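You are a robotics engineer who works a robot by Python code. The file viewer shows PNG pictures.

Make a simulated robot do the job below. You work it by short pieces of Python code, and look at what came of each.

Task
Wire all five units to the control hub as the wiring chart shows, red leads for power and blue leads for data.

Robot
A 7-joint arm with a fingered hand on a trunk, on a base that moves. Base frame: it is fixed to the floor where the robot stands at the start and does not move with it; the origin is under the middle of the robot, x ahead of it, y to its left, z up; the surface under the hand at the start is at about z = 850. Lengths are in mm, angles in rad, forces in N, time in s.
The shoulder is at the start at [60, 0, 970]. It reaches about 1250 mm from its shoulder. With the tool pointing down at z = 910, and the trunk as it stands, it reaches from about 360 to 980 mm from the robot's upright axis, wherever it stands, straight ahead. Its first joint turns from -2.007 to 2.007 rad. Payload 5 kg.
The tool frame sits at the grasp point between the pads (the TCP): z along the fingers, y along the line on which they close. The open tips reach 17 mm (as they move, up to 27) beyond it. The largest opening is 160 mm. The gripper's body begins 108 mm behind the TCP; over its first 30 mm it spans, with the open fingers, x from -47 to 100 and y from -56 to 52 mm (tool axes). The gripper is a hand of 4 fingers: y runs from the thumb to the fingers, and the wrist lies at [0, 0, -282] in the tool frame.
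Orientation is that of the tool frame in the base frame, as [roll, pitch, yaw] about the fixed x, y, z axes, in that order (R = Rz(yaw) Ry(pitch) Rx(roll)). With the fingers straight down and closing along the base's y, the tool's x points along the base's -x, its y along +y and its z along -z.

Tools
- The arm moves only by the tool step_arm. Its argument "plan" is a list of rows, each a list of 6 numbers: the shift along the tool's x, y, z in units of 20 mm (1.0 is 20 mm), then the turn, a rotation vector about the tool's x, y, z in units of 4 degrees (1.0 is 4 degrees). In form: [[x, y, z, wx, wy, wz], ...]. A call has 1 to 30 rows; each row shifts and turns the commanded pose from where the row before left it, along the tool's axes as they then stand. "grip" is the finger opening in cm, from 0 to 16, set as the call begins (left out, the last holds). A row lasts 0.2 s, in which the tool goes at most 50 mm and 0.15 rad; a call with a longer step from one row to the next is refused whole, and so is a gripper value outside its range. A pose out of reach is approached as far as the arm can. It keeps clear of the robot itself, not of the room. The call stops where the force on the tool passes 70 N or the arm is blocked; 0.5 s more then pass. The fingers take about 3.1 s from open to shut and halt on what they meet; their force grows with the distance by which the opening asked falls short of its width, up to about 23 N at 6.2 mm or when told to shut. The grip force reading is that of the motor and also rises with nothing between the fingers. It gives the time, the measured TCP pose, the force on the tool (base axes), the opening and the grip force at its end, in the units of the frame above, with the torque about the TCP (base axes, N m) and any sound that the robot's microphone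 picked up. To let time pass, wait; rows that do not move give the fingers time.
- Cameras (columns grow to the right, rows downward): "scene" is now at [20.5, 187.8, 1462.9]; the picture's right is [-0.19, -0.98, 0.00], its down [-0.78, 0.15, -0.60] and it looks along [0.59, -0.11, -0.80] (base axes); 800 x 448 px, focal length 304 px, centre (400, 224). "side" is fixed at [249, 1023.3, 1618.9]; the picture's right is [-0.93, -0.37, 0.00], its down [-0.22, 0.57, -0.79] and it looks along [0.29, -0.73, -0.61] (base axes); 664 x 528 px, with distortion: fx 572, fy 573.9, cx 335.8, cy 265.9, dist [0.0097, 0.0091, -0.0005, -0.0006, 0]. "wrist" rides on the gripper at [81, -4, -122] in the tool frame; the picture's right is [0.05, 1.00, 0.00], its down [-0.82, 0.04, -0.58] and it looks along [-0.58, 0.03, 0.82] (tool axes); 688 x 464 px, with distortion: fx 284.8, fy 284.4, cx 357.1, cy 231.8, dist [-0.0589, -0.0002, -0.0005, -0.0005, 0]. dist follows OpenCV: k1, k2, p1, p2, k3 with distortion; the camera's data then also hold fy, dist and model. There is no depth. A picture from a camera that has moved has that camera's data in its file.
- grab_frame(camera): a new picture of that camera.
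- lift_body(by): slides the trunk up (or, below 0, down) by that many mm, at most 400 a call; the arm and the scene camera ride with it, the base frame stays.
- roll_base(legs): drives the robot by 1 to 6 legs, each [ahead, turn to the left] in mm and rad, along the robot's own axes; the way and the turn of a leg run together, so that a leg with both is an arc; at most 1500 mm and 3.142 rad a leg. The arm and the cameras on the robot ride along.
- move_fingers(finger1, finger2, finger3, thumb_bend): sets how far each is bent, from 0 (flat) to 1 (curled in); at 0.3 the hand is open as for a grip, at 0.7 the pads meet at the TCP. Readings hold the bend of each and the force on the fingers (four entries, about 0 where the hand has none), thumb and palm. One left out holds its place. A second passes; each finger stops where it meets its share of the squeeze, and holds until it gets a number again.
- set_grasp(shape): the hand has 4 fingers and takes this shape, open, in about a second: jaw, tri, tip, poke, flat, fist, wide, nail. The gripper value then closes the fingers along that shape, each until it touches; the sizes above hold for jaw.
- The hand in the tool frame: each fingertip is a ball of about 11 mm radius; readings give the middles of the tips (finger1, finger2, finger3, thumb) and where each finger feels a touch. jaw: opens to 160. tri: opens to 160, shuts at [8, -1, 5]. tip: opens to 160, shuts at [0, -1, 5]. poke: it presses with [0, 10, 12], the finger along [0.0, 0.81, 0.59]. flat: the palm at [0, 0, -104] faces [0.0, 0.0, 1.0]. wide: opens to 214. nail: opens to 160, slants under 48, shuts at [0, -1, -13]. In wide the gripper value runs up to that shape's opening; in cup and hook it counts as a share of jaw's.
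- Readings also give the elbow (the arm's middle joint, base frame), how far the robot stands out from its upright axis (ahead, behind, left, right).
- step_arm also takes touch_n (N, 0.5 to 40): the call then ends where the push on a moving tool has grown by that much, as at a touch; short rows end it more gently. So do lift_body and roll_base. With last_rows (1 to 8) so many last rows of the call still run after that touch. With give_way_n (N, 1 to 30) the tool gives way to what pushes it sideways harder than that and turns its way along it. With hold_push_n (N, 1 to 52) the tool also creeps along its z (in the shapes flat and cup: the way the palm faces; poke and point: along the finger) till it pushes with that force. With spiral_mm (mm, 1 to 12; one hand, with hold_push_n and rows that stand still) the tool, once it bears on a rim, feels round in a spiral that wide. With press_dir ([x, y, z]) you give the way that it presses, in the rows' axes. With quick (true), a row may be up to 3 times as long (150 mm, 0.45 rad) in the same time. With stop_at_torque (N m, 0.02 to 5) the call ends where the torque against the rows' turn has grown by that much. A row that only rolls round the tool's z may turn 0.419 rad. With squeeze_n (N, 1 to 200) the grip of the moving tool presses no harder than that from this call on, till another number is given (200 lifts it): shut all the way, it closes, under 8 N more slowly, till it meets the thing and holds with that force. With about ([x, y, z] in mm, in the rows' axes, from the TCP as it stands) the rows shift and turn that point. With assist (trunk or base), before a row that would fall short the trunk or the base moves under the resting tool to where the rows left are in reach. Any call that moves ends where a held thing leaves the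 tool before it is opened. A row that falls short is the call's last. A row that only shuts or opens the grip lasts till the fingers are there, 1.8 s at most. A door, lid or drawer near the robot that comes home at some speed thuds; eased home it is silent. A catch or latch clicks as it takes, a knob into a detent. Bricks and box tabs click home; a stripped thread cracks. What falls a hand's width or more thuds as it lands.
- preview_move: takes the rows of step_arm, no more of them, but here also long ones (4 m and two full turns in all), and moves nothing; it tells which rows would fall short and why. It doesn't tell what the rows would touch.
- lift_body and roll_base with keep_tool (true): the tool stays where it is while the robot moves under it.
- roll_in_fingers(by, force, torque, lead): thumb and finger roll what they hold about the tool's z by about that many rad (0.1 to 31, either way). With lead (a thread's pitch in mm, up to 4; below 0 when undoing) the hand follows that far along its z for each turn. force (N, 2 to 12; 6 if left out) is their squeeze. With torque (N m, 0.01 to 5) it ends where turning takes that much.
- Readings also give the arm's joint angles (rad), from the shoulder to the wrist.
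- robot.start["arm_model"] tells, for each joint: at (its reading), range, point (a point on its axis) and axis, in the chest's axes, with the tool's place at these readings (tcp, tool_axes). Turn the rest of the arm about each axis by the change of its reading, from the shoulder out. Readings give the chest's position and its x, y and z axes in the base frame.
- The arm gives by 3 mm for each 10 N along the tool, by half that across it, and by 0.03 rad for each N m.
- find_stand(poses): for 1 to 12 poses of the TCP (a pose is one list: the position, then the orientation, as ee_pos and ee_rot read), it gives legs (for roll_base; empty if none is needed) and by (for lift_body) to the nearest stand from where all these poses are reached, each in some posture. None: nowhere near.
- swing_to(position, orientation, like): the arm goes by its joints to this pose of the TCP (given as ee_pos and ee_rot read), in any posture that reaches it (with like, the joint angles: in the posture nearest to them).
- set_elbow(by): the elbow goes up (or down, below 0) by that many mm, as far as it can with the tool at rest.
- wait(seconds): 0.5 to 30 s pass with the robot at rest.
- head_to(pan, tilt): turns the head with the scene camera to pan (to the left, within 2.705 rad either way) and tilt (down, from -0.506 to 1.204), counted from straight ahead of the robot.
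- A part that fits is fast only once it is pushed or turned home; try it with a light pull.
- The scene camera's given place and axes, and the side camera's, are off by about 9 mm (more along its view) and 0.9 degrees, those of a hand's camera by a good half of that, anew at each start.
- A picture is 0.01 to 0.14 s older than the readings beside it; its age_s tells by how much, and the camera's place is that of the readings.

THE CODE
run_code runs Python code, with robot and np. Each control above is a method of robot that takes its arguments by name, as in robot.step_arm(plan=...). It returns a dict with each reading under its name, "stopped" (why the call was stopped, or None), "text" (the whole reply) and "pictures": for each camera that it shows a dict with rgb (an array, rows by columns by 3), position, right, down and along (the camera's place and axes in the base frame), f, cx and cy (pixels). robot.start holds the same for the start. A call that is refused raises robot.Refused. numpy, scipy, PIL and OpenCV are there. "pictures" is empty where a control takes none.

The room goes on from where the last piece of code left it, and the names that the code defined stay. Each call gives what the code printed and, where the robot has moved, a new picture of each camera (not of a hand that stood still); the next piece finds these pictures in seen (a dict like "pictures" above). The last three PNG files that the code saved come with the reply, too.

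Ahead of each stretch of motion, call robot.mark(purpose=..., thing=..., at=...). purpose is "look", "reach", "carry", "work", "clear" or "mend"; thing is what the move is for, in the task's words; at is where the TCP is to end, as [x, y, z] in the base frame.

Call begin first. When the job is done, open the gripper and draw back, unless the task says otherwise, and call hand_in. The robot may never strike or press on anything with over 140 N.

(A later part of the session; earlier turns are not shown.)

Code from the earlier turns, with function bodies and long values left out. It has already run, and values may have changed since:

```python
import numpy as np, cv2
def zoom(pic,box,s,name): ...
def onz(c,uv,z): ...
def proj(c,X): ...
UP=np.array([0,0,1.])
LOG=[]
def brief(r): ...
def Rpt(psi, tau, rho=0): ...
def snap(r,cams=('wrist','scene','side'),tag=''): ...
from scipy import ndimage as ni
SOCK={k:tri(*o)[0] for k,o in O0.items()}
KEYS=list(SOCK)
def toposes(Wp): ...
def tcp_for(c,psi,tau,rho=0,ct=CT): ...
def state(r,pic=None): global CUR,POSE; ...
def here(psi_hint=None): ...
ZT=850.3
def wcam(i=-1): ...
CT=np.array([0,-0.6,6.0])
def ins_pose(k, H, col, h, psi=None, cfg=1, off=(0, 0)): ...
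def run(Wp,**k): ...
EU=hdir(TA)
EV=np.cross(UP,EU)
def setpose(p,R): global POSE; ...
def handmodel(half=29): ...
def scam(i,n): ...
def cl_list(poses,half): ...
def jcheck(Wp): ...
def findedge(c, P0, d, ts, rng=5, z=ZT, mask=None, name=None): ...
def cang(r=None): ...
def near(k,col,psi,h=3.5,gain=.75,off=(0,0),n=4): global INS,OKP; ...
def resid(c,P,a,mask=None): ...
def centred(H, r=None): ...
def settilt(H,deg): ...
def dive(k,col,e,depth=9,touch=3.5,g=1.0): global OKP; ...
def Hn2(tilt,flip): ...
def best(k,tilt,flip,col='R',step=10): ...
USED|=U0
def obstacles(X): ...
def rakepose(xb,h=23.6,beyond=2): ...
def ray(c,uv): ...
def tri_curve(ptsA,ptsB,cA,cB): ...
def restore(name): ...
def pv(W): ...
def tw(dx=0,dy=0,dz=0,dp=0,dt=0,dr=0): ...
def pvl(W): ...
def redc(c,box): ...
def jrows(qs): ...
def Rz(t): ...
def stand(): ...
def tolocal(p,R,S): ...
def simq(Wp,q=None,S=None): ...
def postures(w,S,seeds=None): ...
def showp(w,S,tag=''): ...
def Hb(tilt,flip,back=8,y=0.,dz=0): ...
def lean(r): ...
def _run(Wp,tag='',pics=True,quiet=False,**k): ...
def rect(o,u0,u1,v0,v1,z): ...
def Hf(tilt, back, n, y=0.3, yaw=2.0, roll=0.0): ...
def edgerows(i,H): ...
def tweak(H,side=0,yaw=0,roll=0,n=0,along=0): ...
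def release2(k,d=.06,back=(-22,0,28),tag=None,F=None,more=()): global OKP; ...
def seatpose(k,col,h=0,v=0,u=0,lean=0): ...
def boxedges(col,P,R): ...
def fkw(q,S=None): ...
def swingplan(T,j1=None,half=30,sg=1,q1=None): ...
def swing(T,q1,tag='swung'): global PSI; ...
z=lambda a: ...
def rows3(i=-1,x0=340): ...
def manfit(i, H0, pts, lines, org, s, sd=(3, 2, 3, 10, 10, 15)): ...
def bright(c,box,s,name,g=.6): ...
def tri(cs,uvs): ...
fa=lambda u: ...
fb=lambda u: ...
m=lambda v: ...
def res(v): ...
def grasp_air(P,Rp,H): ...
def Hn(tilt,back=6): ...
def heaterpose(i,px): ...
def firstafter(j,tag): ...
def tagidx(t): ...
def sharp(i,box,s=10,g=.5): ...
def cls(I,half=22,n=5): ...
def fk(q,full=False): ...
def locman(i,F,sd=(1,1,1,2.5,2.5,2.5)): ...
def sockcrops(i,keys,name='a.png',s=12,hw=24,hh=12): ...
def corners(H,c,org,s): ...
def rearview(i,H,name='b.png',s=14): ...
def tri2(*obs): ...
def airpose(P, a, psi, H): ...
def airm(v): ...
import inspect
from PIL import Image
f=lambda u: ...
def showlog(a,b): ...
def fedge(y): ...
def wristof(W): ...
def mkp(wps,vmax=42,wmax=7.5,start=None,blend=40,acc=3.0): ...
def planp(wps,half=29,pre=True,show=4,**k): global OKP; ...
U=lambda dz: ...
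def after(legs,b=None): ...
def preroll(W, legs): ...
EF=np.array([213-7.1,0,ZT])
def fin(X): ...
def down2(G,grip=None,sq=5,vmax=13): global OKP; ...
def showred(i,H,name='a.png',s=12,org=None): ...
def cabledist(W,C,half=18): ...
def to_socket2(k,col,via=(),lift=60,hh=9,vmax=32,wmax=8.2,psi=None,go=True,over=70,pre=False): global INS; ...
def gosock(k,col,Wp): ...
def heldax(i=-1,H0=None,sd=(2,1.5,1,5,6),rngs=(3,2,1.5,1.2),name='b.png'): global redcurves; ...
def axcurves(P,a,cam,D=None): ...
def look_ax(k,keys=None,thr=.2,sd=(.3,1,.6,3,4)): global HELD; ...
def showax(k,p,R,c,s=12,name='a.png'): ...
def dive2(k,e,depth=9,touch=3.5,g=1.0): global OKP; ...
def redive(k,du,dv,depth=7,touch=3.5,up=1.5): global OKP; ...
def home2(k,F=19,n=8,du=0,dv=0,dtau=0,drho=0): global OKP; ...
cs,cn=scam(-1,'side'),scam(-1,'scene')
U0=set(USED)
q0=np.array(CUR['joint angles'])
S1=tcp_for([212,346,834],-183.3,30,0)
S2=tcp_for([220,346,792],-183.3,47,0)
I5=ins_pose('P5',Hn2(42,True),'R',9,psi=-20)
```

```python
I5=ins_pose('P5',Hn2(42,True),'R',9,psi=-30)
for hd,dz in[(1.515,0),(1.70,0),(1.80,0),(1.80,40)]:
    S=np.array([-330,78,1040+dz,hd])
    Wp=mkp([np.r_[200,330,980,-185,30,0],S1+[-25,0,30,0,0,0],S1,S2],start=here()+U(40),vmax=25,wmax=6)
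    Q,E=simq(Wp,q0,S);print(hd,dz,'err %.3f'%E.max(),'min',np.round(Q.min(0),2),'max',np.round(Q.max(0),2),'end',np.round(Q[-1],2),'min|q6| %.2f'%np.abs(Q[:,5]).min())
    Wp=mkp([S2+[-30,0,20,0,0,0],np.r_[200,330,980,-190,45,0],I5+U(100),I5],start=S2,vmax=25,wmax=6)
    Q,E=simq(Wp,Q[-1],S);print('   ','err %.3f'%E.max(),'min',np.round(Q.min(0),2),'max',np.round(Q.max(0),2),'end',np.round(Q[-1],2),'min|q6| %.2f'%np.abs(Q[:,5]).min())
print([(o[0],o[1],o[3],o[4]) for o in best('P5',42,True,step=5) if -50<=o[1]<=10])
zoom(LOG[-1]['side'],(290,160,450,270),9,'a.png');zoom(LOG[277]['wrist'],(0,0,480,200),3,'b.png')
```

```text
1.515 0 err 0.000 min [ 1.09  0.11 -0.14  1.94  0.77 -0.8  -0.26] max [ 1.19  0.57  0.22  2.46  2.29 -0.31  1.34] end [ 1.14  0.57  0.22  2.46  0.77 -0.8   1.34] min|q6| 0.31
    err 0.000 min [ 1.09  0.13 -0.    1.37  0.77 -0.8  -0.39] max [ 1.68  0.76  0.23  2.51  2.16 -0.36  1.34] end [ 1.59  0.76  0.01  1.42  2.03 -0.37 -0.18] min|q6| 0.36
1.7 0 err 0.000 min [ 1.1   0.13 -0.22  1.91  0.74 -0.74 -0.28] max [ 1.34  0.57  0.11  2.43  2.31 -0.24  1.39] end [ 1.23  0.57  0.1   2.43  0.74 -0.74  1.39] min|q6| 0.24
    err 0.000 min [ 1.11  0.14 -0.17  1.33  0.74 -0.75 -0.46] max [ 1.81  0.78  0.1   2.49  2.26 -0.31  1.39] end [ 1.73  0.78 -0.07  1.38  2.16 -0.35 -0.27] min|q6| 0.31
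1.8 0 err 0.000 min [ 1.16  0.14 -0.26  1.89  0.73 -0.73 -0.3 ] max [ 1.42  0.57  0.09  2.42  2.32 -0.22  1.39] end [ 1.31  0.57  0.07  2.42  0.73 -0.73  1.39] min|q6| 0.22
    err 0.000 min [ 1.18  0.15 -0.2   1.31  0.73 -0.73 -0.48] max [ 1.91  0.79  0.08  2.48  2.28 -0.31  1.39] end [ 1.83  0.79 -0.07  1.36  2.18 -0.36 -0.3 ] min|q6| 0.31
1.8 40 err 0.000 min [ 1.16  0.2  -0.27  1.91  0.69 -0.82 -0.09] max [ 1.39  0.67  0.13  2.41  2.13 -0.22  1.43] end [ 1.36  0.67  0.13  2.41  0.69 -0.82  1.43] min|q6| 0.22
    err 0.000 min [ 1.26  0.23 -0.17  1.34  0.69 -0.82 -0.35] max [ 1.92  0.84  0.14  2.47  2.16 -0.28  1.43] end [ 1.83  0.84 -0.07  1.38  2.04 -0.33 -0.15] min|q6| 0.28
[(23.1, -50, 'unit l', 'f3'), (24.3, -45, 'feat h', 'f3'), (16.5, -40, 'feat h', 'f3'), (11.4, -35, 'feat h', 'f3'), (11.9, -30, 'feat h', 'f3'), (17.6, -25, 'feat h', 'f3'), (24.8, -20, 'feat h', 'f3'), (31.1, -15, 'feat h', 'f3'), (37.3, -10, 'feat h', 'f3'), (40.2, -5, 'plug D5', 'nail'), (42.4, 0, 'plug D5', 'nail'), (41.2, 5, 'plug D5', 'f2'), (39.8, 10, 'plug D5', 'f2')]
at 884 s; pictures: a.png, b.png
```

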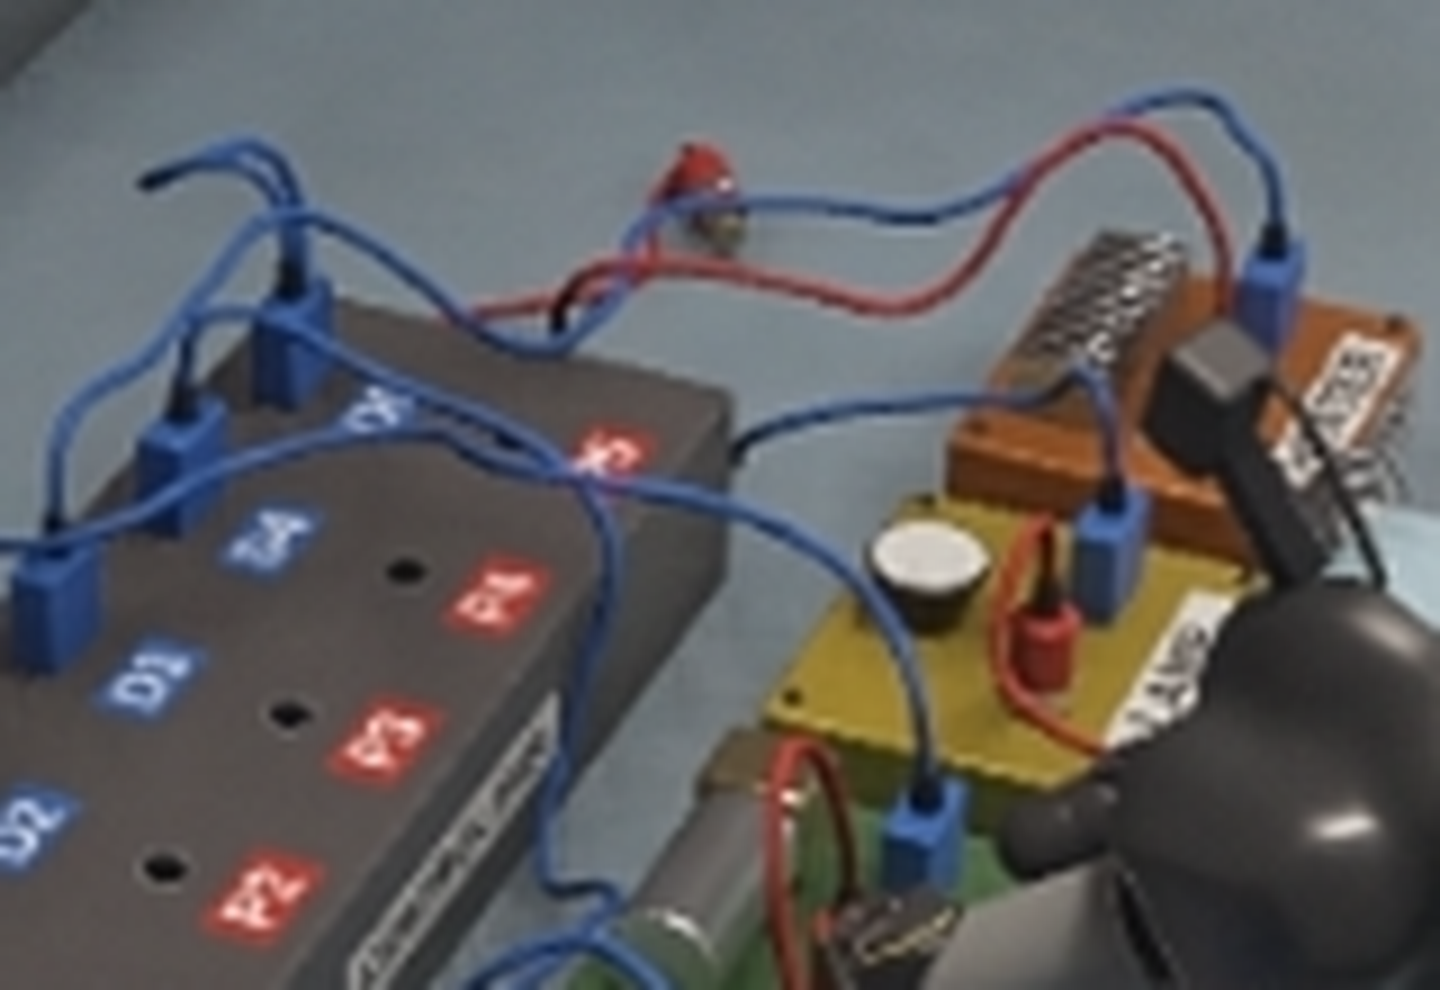

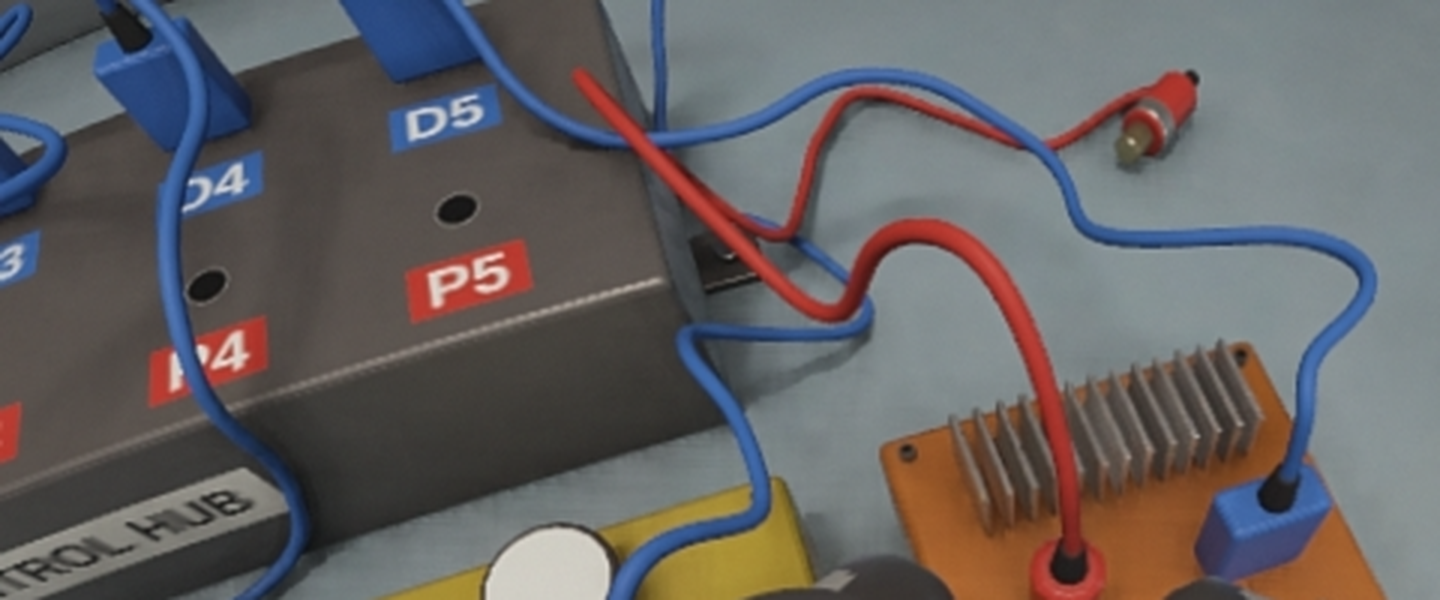

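```python
def colmap(c,col):
    im=ni.gaussian_filter(c['rgb'].astype(float),(.5,.5,0));I=im.mean(2)+30
    v=(im[...,0]-np.maximum(im[...,1],im[...,2])) if col=='R' else (im[...,2]-im[...,0]-.3*(im[...,1]-im[...,0]).clip(0)-12)
    return np.clip(v/I*2.2,0,1)
def trace(pts,cA,others,col,step=7,zr=(851,1030),lam=.035):
    P_=np.array(pts,float);s=np.r_[0,np.cumsum(np.linalg.norm(np.diff(P_,axis=0),axis=1))];n=max(int(s[-1]/step),2)
    from scipy.interpolate import PchipInterpolator
    Q=PchipInterpolator(s,P_)(np.linspace(0,s[-1],n));M=[colmap(c,col) for c in others];Xs=[];S=[]
    ts=np.arange(60,1300,1.5)
    for q in Q:
        o,v=ray(cA,q);v=v/np.linalg.norm(v);X=o+ts[:,None]*v;X=X[(X[:,2]>zr[0])&(X[:,2]<zr[1])][:400];sc=0
        for c,m in zip(others,M):
            uv=proj(c,X);ok=(uv[:,0]>0)&(uv[:,1]>0)&(uv[:,0]<m.shape[1]-1)&(uv[:,1]<m.shape[0]-1)&((X-c['position'])@c['along']>20)
            sc=sc+np.where(ok,ni.map_coordinates(m,[uv[:,1],uv[:,0]],order=1),.3)
        Xs.append(X);S.append(sc)
    C=-S[0];B=[]
    for i in range(1,n):
        D=np.linalg.norm(Xs[i][:,None]-Xs[i-1][None],axis=2)*lam+C[None];B.append(D.argmin(1));C=D.min(1)-S[i]
    j=C.argmin();out=[Xs[-1][j]];sc=[S[-1][j]]
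    for i in range(n-2,-1,-1): j=B[i][j];out.append(Xs[i][j]);sc.append(S[i][j])
    out=np.array(out[::-1]);print('score %.2f of %d'%(np.mean(sc),len(others)),'len %.0f'%np.linalg.norm(np.diff(out,axis=0),axis=1).sum());return out
iP=len(LOG)-1;cA=wcam(277);oth=[scam(iP,'side'),wcam(iP),wcam(273),scam(278,'side')]
d3=lambda l:np.array(l)/3.-.33
CAB={}
CAB['hR1']=trace(d3([(1070,540),(1055,420),(1010,285),(930,228),(875,255),(830,312),(770,270),(680,180),(580,72)]),cA,oth,'R')
CAB['hR2']=trace(d3([(715,195),(770,235),(800,200),(820,130),(860,92),(950,118),(1040,148),(1130,100)]),cA,oth,'R')
CAB['hB']=trace(d3([(1290,470),(1310,370),(1370,285),(1310,236),(1120,238),(1075,205),(1030,138),(880,75),(760,122),(620,140),(520,95),(452,2)]),cA,oth,'B')
CAB['lB']=trace(d3([(622,595),(660,545),(745,522),(760,460),(688,340),(760,330),(862,318),(820,260),(750,215)]),cA,oth,'B')
CAB['cB']=trace(d3([(155,3),(196,80),(175,190),(170,300),(215,410),(280,470),(300,540),(245,597)]),cA,oth,'B')
for k,v in CAB.items(): print(k,np.round(v[::max(1,len(v)//10)]).astype(int).tolist())
def topview(CAB,extra=(),box=(420,-350,780,330),s=2,name='a.png'):
    im=np.full(((box[2]-box[0])*s,(box[3]-box[1])*s,3),235,np.uint8);f=lambda X:np.c_[(box[3]-np.atleast_2d(X)[:,1])*s,(box[2]-np.atleast_2d(X)[:,0])*s].astype(np.int32)
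    for k in KEYS: cv2.circle(im,tuple(f(SOCK[k])[0]),6*s,(0,0,0),-1 if k in USED else 1);cv2.putText(im,k,tuple(f(SOCK[k])[0]+[10,18]),0,.5,(0,0,0))
    for W,half in extra:
        N,Pn,Rs=handmodel(half);X=W[:3]+Pn@Rpt(*W[3:]).T
        for n_,x,r_ in zip(N,X,Rs):
            if r_>0 and n_!='wrist': cv2.circle(im,tuple(f(x)[0]),int(r_*s),(0,150,0),1)
    for k,v in CAB.items():
        col=(220,0,0) if 'R' in k else (0,0,220);cv2.polylines(im,[f(v)],False,col,2)
        for x in v[::max(1,len(v)//7)]: cv2.putText(im,'%d'%x[2],tuple(f(x)[0]+[3,-3]),0,.42,col)
    Image.fromarray(im).save(name)
I5=ins_pose('P5',Hn2(42,True),'R',-9.8,psi=-25);topview(CAB,[(I5,17)])
for ps in(-10,-20,-30,-40):
    I5=ins_pose('P5',Hn2(42,True),'R',-9.8,psi=ps);print(ps,{k:cabledist(I5,v) for k,v in CAB.items() if cabledist(I5,v)})
```

```text
score 2.25 of 4 len 286
score 2.54 of 4 len 250
score 2.27 of 4 len 521
score 1.76 of 4 len 269
score 2.71 of 4 len 281
hR1 [[507, -143, 861], [536, -153, 859], [553, -155, 877], [567, -151, 896], [587, -139, 901], [570, -115, 915], [551, -97, 928], [569, -88, 931], [585, -81, 938], [602, -74, 943]]
hR2 [[582, -86, 935], [574, -91, 930], [578, -99, 926], [595, -108, 921], [613, -116, 918], [648, -131, 900], [654, -144, 894], [657, -158, 882], [642, -168, 885], [643, -182, 874], [656, -203, 856], [663, -222, 852], [662, -237, 861]]
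hB [[475, -177, 925], [490, -187, 942], [519, -211, 933], [543, -193, 920], [573, -175, 906], [611, -167, 909], [635, -140, 913], [697, -110, 863], [679, -69, 883], [677, -45, 909]]
lB [[490, -45, 942], [497, -54, 941], [500, -66, 934], [520, -72, 919], [543, -73, 913], [571, -67, 905], [580, -75, 897], [583, -96, 888], [588, -112, 879], [549, -102, 939], [562, -94, 941]]
cB [[669, 16, 960], [694, 28, 932], [694, 40, 918], [622, 22, 946], [607, 26, 942], [594, 31, 937], [586, 34, 927], [588, 38, 909], [591, 45, 886], [592, 62, 860], [585, 80, 859]]
-10 {'hR1': {'f2': (-2, [613.0, -59.0, 944.0], [617.0, -69.0, 943.0]), 'f3': (6, [559.0, -106.0, 945.0], [548.0, -101.0, 928.0])}, 'hR2': {'f2': (20, [590.0, -68.0, 963.0], [582.0, -86.0, 935.0]), 'f3': (11, [559.0, -106.0, 945.0], [574.0, -94.0, 928.0])}, 'hB': {'f3': (23, [579.0, -142.0, 921.0], [573.0, -175.0, 906.0])}, 'lB': {'f2': (23, [583.0, -71.0, 969.0], [565.0, -91.0, 942.0]), 'f3': (-6, [555.0, -98.0, 949.0], [557.0, -98.0, 941.0])}, 'cB': {'thumb': (-7, [618.0, 17.0, 952.0], [621.0, 22.0, 946.0])}}
-20 {'hR1': {'f2': (3, [608.0, -55.0, 944.0], [611.0, -71.0, 944.0]), 'f3': (-3, [548.0, -100.0, 940.0], [547.0, -99.0, 929.0])}, 'hR2': {'f2': (23, [592.0, -58.0, 957.0], [582.0, -86.0, 935.0]), 'f3': (15, [548.0, -100.0, 940.0], [574.0, -94.0, 928.0])}, 'lB': {'f3': (-13, [548.0, -100.0, 940.0], [548.0, -102.0, 939.0])}, 'cB': {'thumb': (-10, [625.0, 19.0, 952.0], [627.0, 21.0, 947.0])}}
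-30 {'hR1': {'f2': (7, [611.0, -63.0, 949.0], [611.0, -71.0, 944.0]), 'f3': (-6, [539.0, -99.0, 932.0], [547.0, -99.0, 929.0])}, 'hR2': {'f3': (22, [539.0, -99.0, 932.0], [574.0, -94.0, 928.0])}, 'lB': {'f3': (-5, [540.0, -105.0, 928.0], [546.0, -104.0, 934.0])}, 'cB': {'thumb': (-8, [633.0, 20.0, 952.0], [634.0, 22.0, 945.0])}}
-40 {'hR1': {'f2': (12, [605.0, -59.0, 949.0], [611.0, -71.0, 944.0]), 'f3': (6, [529.0, -93.0, 924.0], [547.0, -99.0, 929.0])}, 'lB': {'f1': (22, [559.0, -113.0, 973.0], [557.0, -98.0, 941.0]), 'f3': (3, [528.0, -82.0, 932.0], [527.0, -74.0, 917.0])}, 'cB': {'thumb': (-5, [641.0, 19.0, 952.0], [641.0, 23.0, 943.0])}}
at 884 s; pictures: a.png
```

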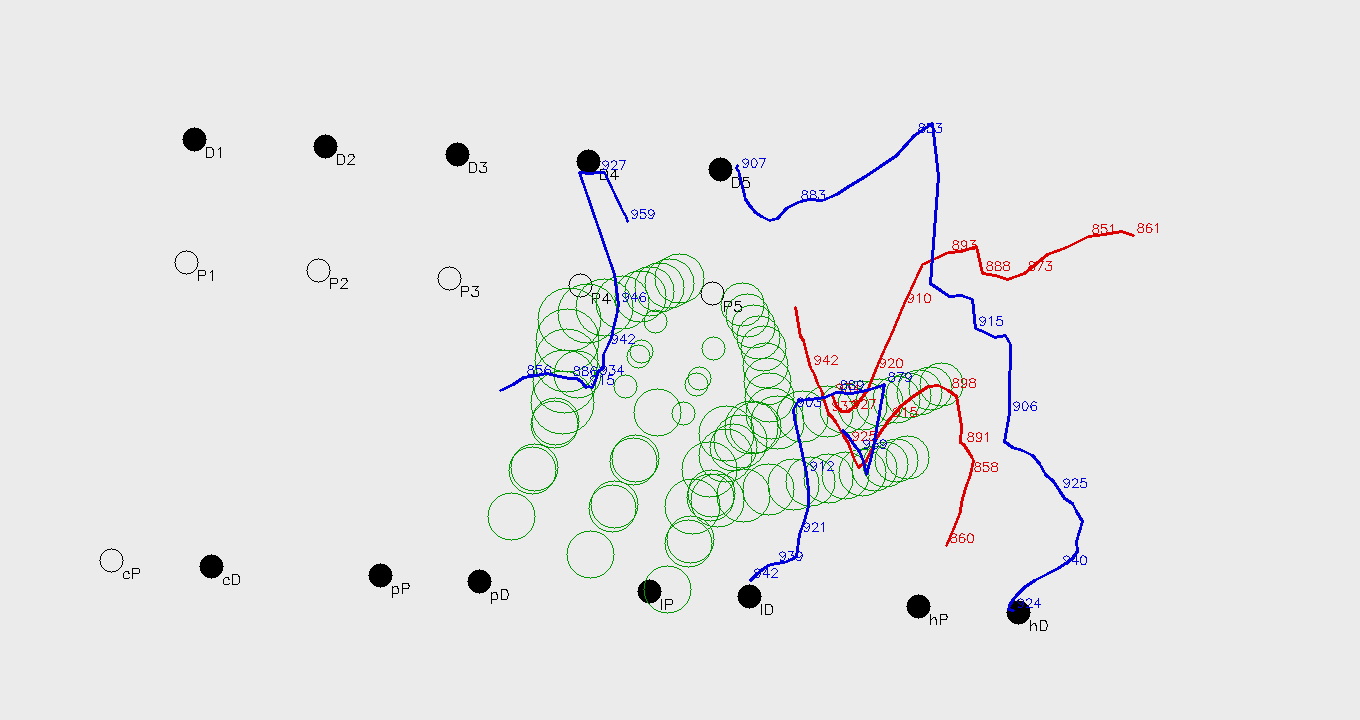

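```python
legs=[[0,.22]]
App=S1+np.r_[-30*EU+62*UP,0,0,0];T=preroll(App,legs);print(T)
Wp=planp([here()+[-45,5,35,0,0,0],np.r_[(here()[:2]+T[:2])/2,975,-200,40,2],T],22,vmax=36,wmax=7,pre=False);jcheck(Wp)
t=pv(Wp);print(t);OKP='every row' in t
robot.mark(purpose='reach',thing='red lead',at=S1[:3].round().tolist())
r=run(Wp,pics=False,grip=2.8)
r=state(robot.roll_base(legs=legs));lean(r);brief(r);print(r['robot x, y, heading'],here());PSI=here()[3];snap(r,tag='over hanging plug');
```

```text
[ 225.87  229.2   900.33 -195.91   30.      0.  ]
clear: plug pP/thumb 22.4@0, plug pP/nail 24.8@0, plug pP/f2 26.5@0, table/nail 30.0@11
joint margins [0.08 0.55 2.43 0.2  0.96 1.49 2.36] j2min 0.24 ikerr 0.000 end [ 1.19  0.24 -0.01  2.36  1.89 -0.3   0.19]
every row is in reach
t 887.0 stop None pos [225.1 227.9 903.1] psi/tau/roll [163.8  30.1   0. ] F [ 0.5 -0.2  0.1] open 28.6 gf 0.0
  bend [0.05, 0.63, 0.01, 0.63] ff [0.1, 0.0, 0.0, 0.0, 0.1, 0.0] tips [0.7, 23.7, 5.8] [0.3, -27.5, 4.2] q [ 1.17  0.23 -0.03  2.36  1.9  -0.3   0.18]
  miss [-0.24 -1.97  1.48 -0.18  0.09 -0.04] []
t 888.4 stop None pos [178.8 343.9 900.4] psi/tau/roll [176.6  30.    0.2] F [-0.8  0.6  0.4] open 28.6 gf 0.0
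  bend [0.05, 0.63, 0.01, 0.63] ff [0.1, 0.0, 0.1, 0.0, 0.0, 0.0] tips [0.7, 23.7, 5.8] [0.3, -27.5, 4.2] q [ 1.17  0.23 -0.03  2.36  1.91 -0.29  0.17]
[-325.7, 72.8, 1.73] [ 179.5   343.83  900.93 -183.36   29.99    0.08]
at 888 s; pictures: scene, wrist, side
```

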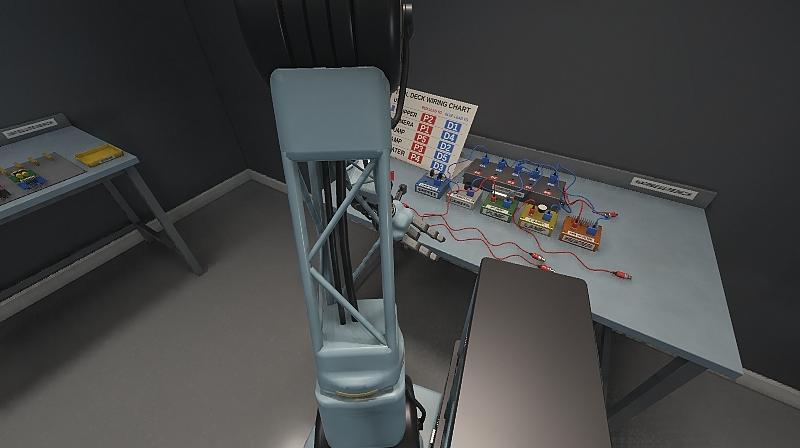

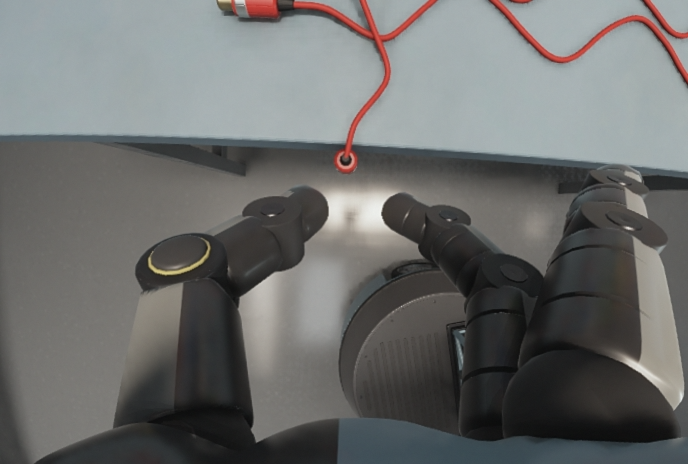

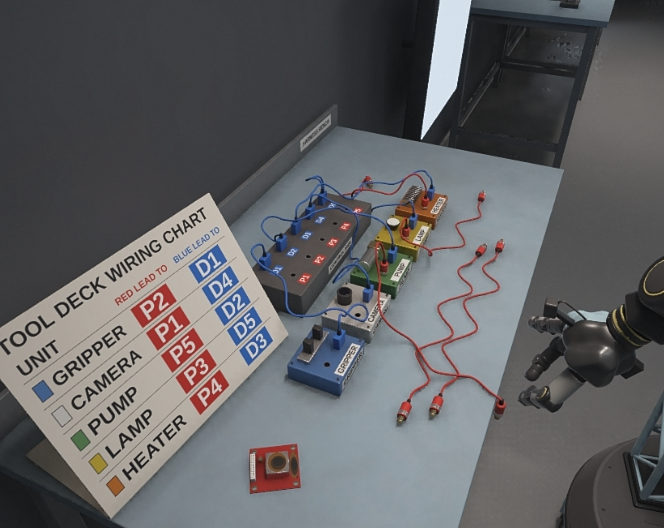

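```python
w=wcam(-1);zoom(LOG[-1]['wrist'],(315,120,380,185),12,'a.png');zoom(LOG[-1]['scene'],(440,140,640,260),7,'b.png')
o,pts=findedge(w,EF,EV,np.r_[270,290,310,375,395,415],rng=3);o2,pts=findedge(w,EF,EV,np.r_[270,290,310,375,395,415],rng=3,z=ZT-30)
cs=scam(-1,'side');print(tri2((w,(345.2,159.5)),(cs,(501.0,399.2))))
```

```text
edge offsets [ 0.  -0.5 -0.1  0.1 -0.2 -0.1]
edge offsets [-0.5 -0.8 -1.2 -0.7 -1.3 -1.2]
(array([216.84, 349.24, 855.26]), [1.7, 1.7])
at 888 s; pictures: a.png, b.png
```

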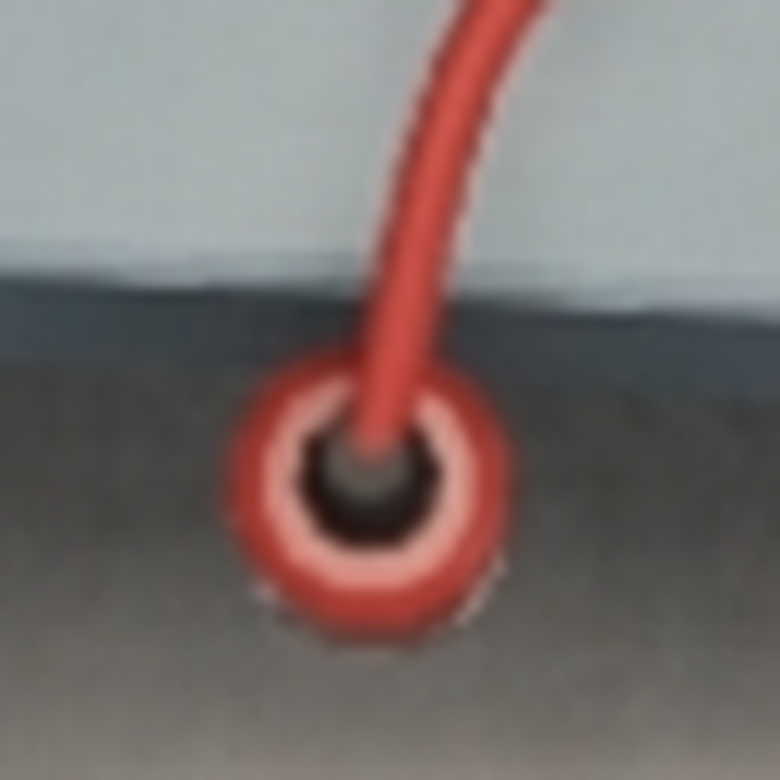

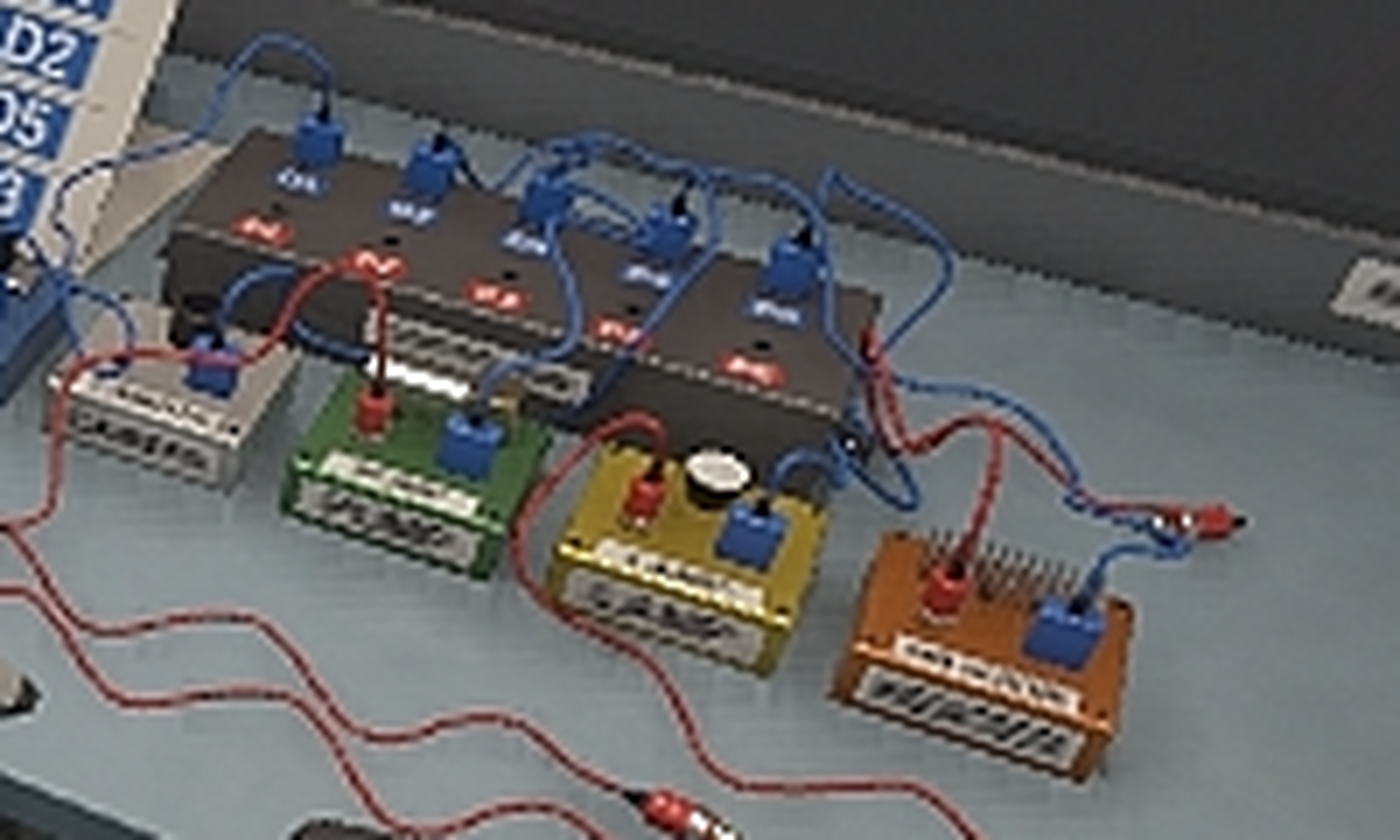

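```python
X=onz(w,(345.3,160.3),842);print(X,fin(X),np.linalg.norm(X-w['position']))
c1=X-(fin(X)+13.6)*EU;c1[2]=833
S1=tcp_for(c1,-183.3,23,0);print(S1,cl_list(toposes([S1]),25)[:2])
Wp=mkp([S1+np.r_[-12*EU+22*UP,0,0,0],S1+np.r_[-3*EU+3*UP,0,0,0],S1],vmax=16,wmax=5,blend=8,acc=2.5);OKP=True
r=run(Wp,tag='beside plug');zoom(LOG[-1]['wrist'],(290,150,430,260),6,'a.png')
w=wcam(-1);o,pts=findedge(w,EF,EV,np.r_[290,305,320,375,390,405],rng=3);p,R=POSE;print(fin(p+R@CT),p+R@CT)
```

```text
[216.59 349.67 842.  ] -9.580231338033403 208.5234364188157
[ 210.57  349.02  837.6  -183.3    23.      0.  ] [(np.float64(-0.0), 'table', 'f1'), (np.float64(223.8), 'unit c', 'f1')]
t 890.2 stop None pos [210.5 348.4 838.1] psi/tau/roll [176.7  23.    0.4] F [-0.5 -0.1  0.4] open 28.6 gf 0.1
  bend [0.05, 0.63, 0.01, 0.63] ff [0.3, 0.0, 0.1, 0.0, 0.0, 0.1] tips [0.7, 23.7, 5.8] [0.3, -27.5, 4.2] q [ 1.3   0.4   0.05  2.25  2.12 -0.26 -0.09]
  miss [ 1.48 -0.84  0.5   0.19  0.04  0.31] []
edge offsets [-1.5 -2.4  2.2 -0.4 -1.3 -2.1]
-11.679002976160044 [214.42 348.62 832.57]
at 890 s; pictures: scene, wrist, side, a.png
```

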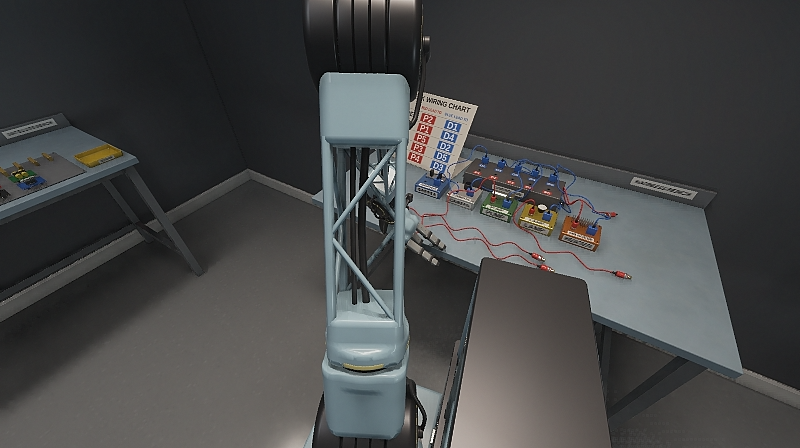

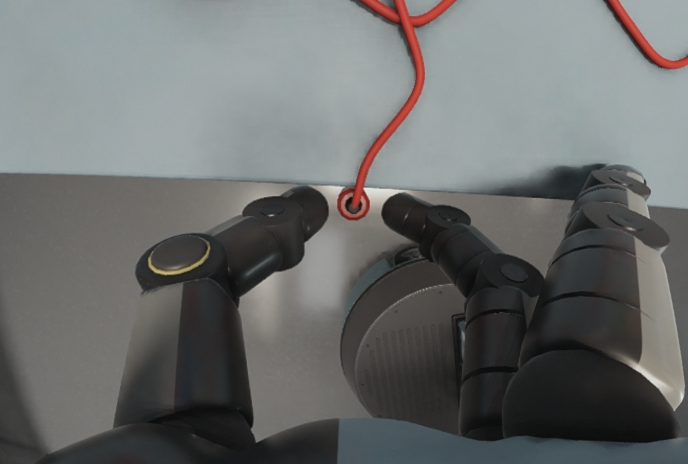

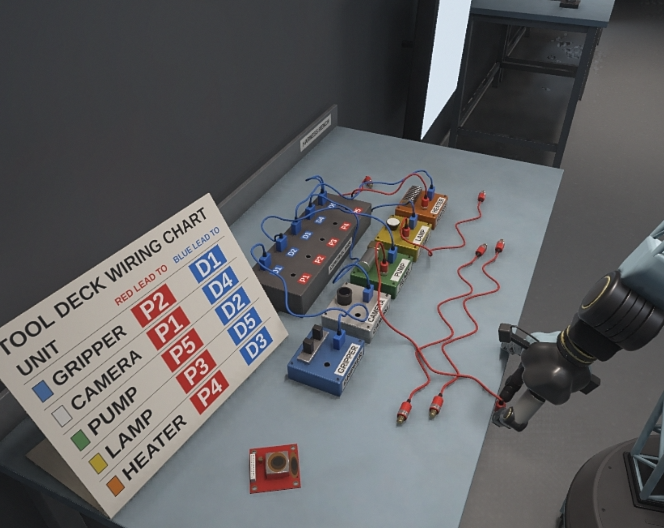

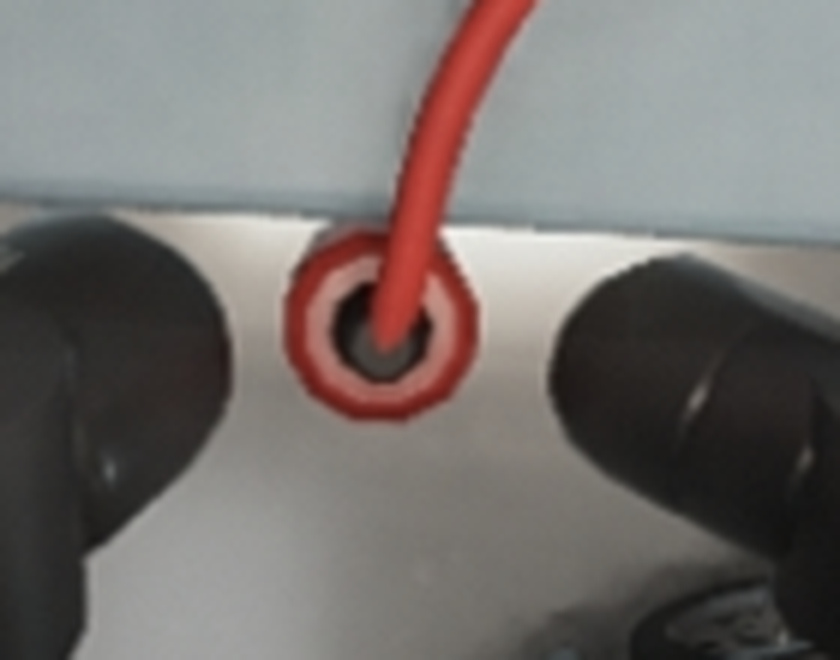

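```python
p,R=POSE;c0=p+R@CT
P1=tcp_for(c0-10*EU-[0,0,6],-191,29,0);P2=tcp_for(np.r_[(c0-6*EU)[:2],790],-203,47,0)
Wp=planp([P1,P2],19,vmax=9,wmax=4.5,blend=8,acc=2.5,pre=False);jcheck(Wp);print(len(Wp),cl_list(toposes(Wp[2:]),19)[:1])
for du in(8,12,16): print(du,cl_list(toposes([tcp_for(np.r_[(c0+(du-6)*EU)[:2],785],-203,47,0)]),24)[:1])
robot.mark(purpose='work',thing='red lead',at=P2[:3].round().tolist())
r=state(robot.step_arm(plan=[[0]*6],grip=0.8,squeeze_n=4));cang()
if min(r['finger forces'][1],r['finger forces'][4])>1:
    Wp=mkp([P1,P2],vmax=9,wmax=4.5,blend=8,acc=2.5);r=run(Wp,tag='drawn down');cang()
zoom(LOG[-1]['wrist'],(290,150,430,260),6,'a.png')
```

```text
clear: table/f1 0.5@1, table/nail 2.7@0, table/thumb 3.2@0, table/f2 3.8@0
joint margins [0.   0.72 2.45 0.23 0.74 1.23 1.73] j2min 0.40 ikerr 0.000 end [ 1.09  0.61  0.07  2.32  1.3  -0.78  1.27]
10 [(np.float64(1.8), 'table', 'f1')]
8 [(np.float64(10.4), 'table', 'thumb')]
12 [(np.float64(7.0), 'table', 'thumb')]
16 [(np.float64(3.4), 'table', 'thumb')]
contact [([2.6, -8.7, 1.8], 20.0), ([2.2, 11.3, 0.9], 11.9)] ff [2.2, 2.7, 0.0, 0.0, 3.0, 0.1] F [-0.4, -1.5, 2.1] z 839.5 gap 35.8
t 894.5 stop None pos [202.8 349.7 792.8] psi/tau/roll [157.3  47.1  -0.4] F [-0.4 -1.2  0.8] open 14.2 gf 4.0
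  bend [0.14, 0.67, 0.18, 0.66] ff [0.1, 2.8, 0.0, 0.0, 3.0, 0.0] tips [0.2, 16.4, 5.4] [0.2, -19.4, 3.6] q [ 1.1   0.61  0.09  2.33  1.29 -0.79  1.28]
  miss [-0.62  2.17 -2.32  0.11 -0.06 -0.43] []
contact [([3.1, -8.4, 1.0], 21.2), ([1.9, 11.0, 0.5], 10.1)] ff [0.1, 2.8, 0.0, 0.0, 3.0, 0.0] F [-0.4, -1.2, 0.8] z 792.8 gap 35.8
at 895 s; pictures: scene, wrist, side, a.png
```

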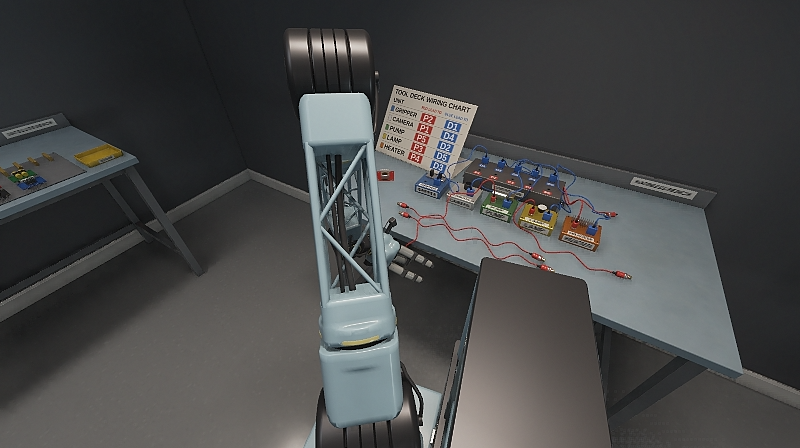

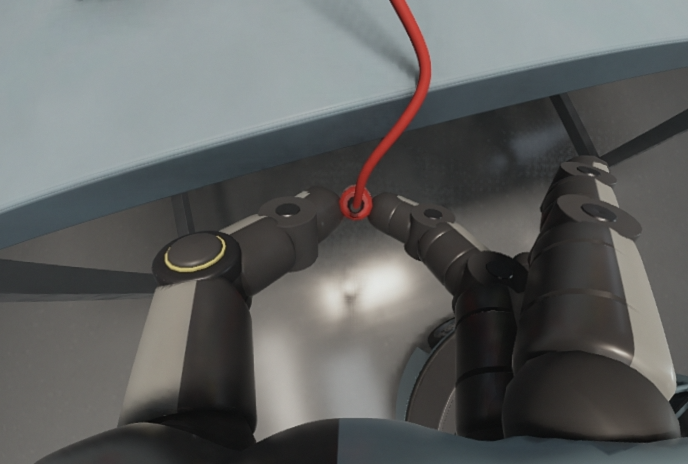

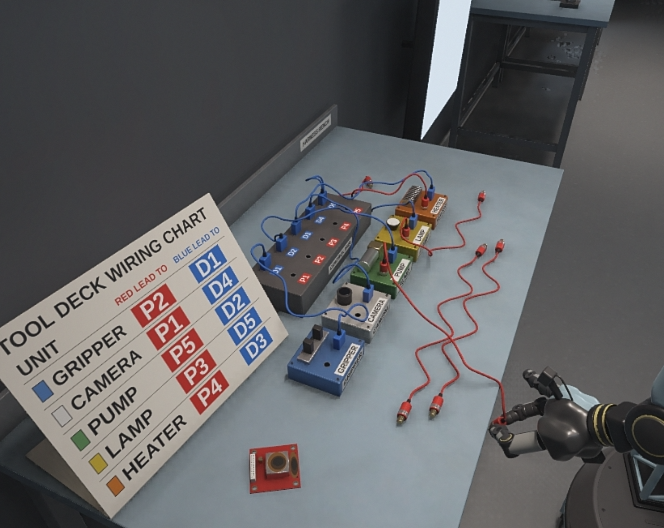

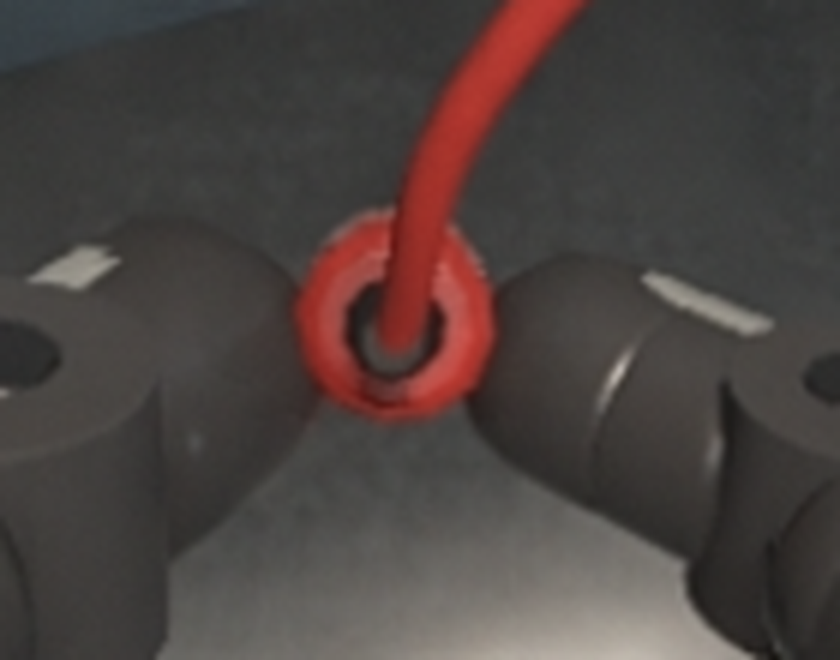

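```python
r=state(robot.step_arm(plan=[[0]*6]*3,grip=2.8));lean(r);snap(r,tag='hanging')
zoom(LOG[-1]['wrist'],(290,140,430,250),6,'a.png');zoom(LOG[-1]['side'],(470,395,530,455),12,'b.png');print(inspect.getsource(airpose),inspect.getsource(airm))
```

```text
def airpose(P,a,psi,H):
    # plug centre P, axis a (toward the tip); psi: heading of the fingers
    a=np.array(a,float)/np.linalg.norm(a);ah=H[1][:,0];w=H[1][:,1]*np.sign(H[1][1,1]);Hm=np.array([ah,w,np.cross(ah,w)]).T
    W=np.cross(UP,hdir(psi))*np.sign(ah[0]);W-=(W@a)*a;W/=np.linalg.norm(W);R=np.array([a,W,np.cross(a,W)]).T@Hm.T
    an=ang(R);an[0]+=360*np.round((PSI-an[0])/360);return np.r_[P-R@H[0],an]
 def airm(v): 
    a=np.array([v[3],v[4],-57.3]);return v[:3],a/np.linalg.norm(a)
at 897 s; pictures: scene, wrist, side, a.png, b.png
```

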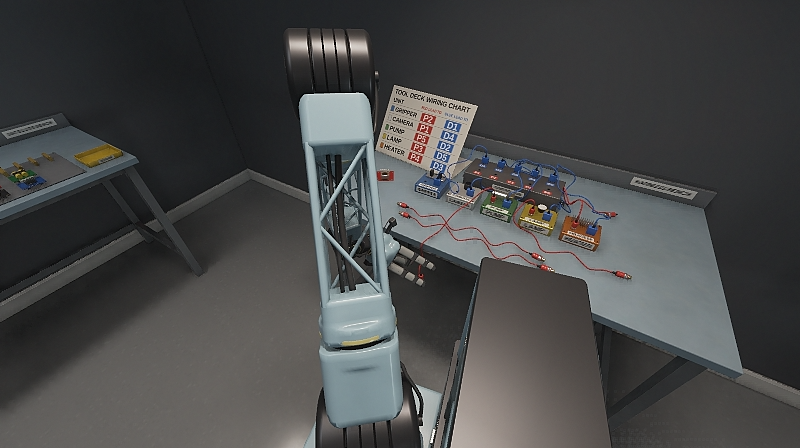

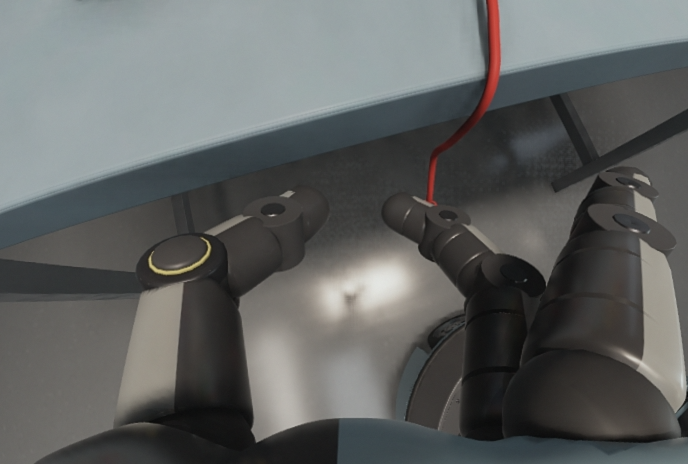

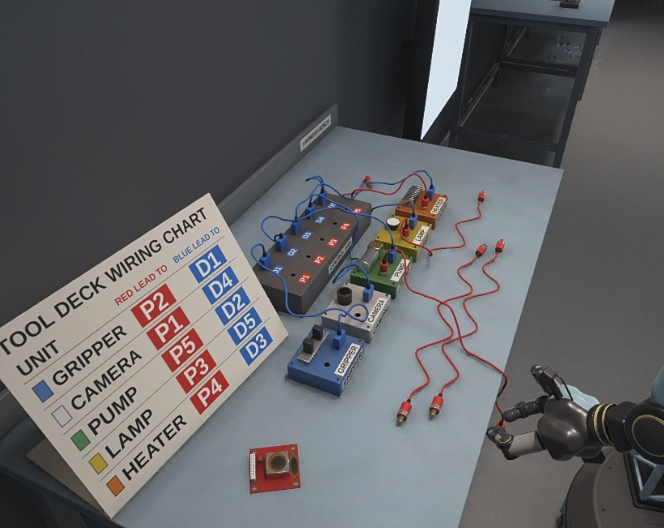

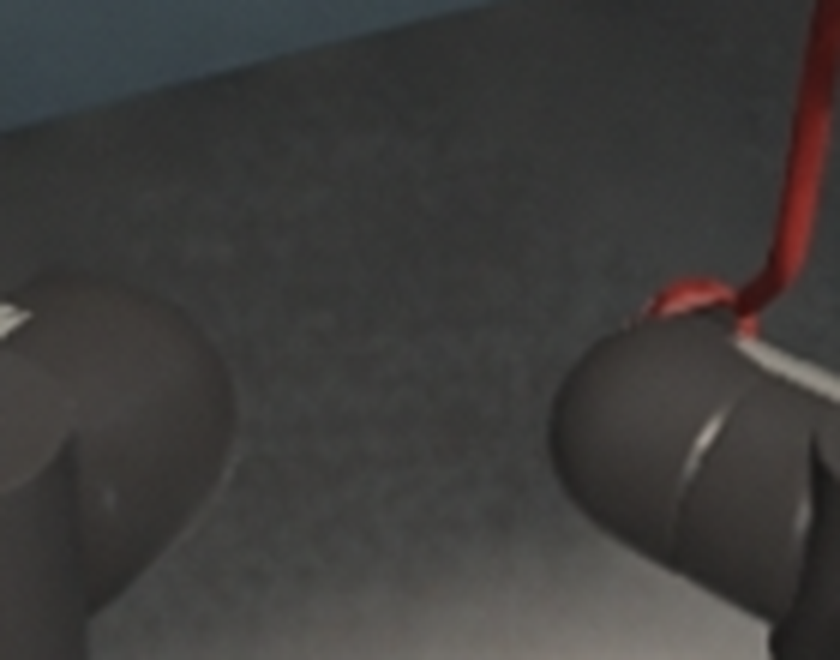

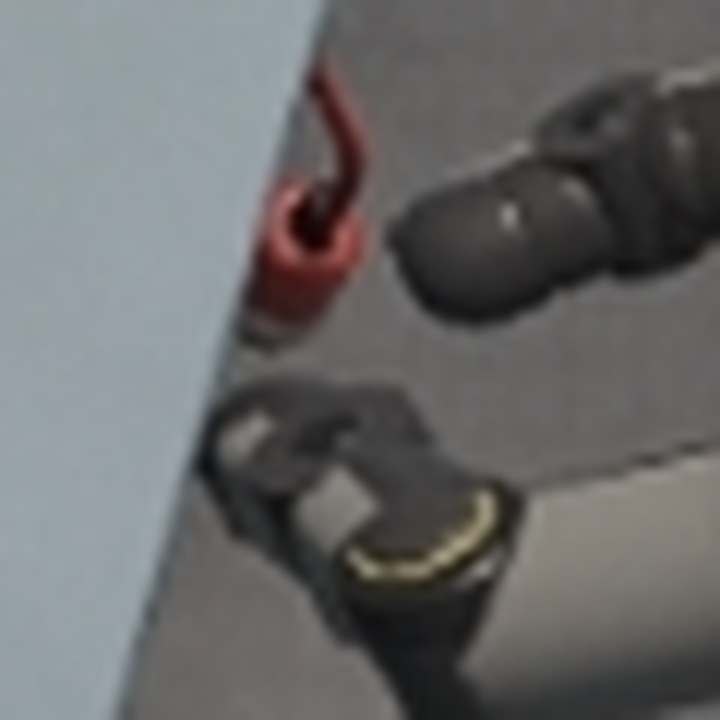

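```python
snap(CUR,tag='hanging');zoom(LOG[-1]['wrist'],(370,140,470,240),7,'a.png');zoom(LOG[-1]['side'],(480,400,520,440),16,'b.png');zoom(LOG[-1]['scene'],(400,255,440,295),16,'c.png')
```

```text
at 900 s; pictures: a.png, b.png, c.png
```

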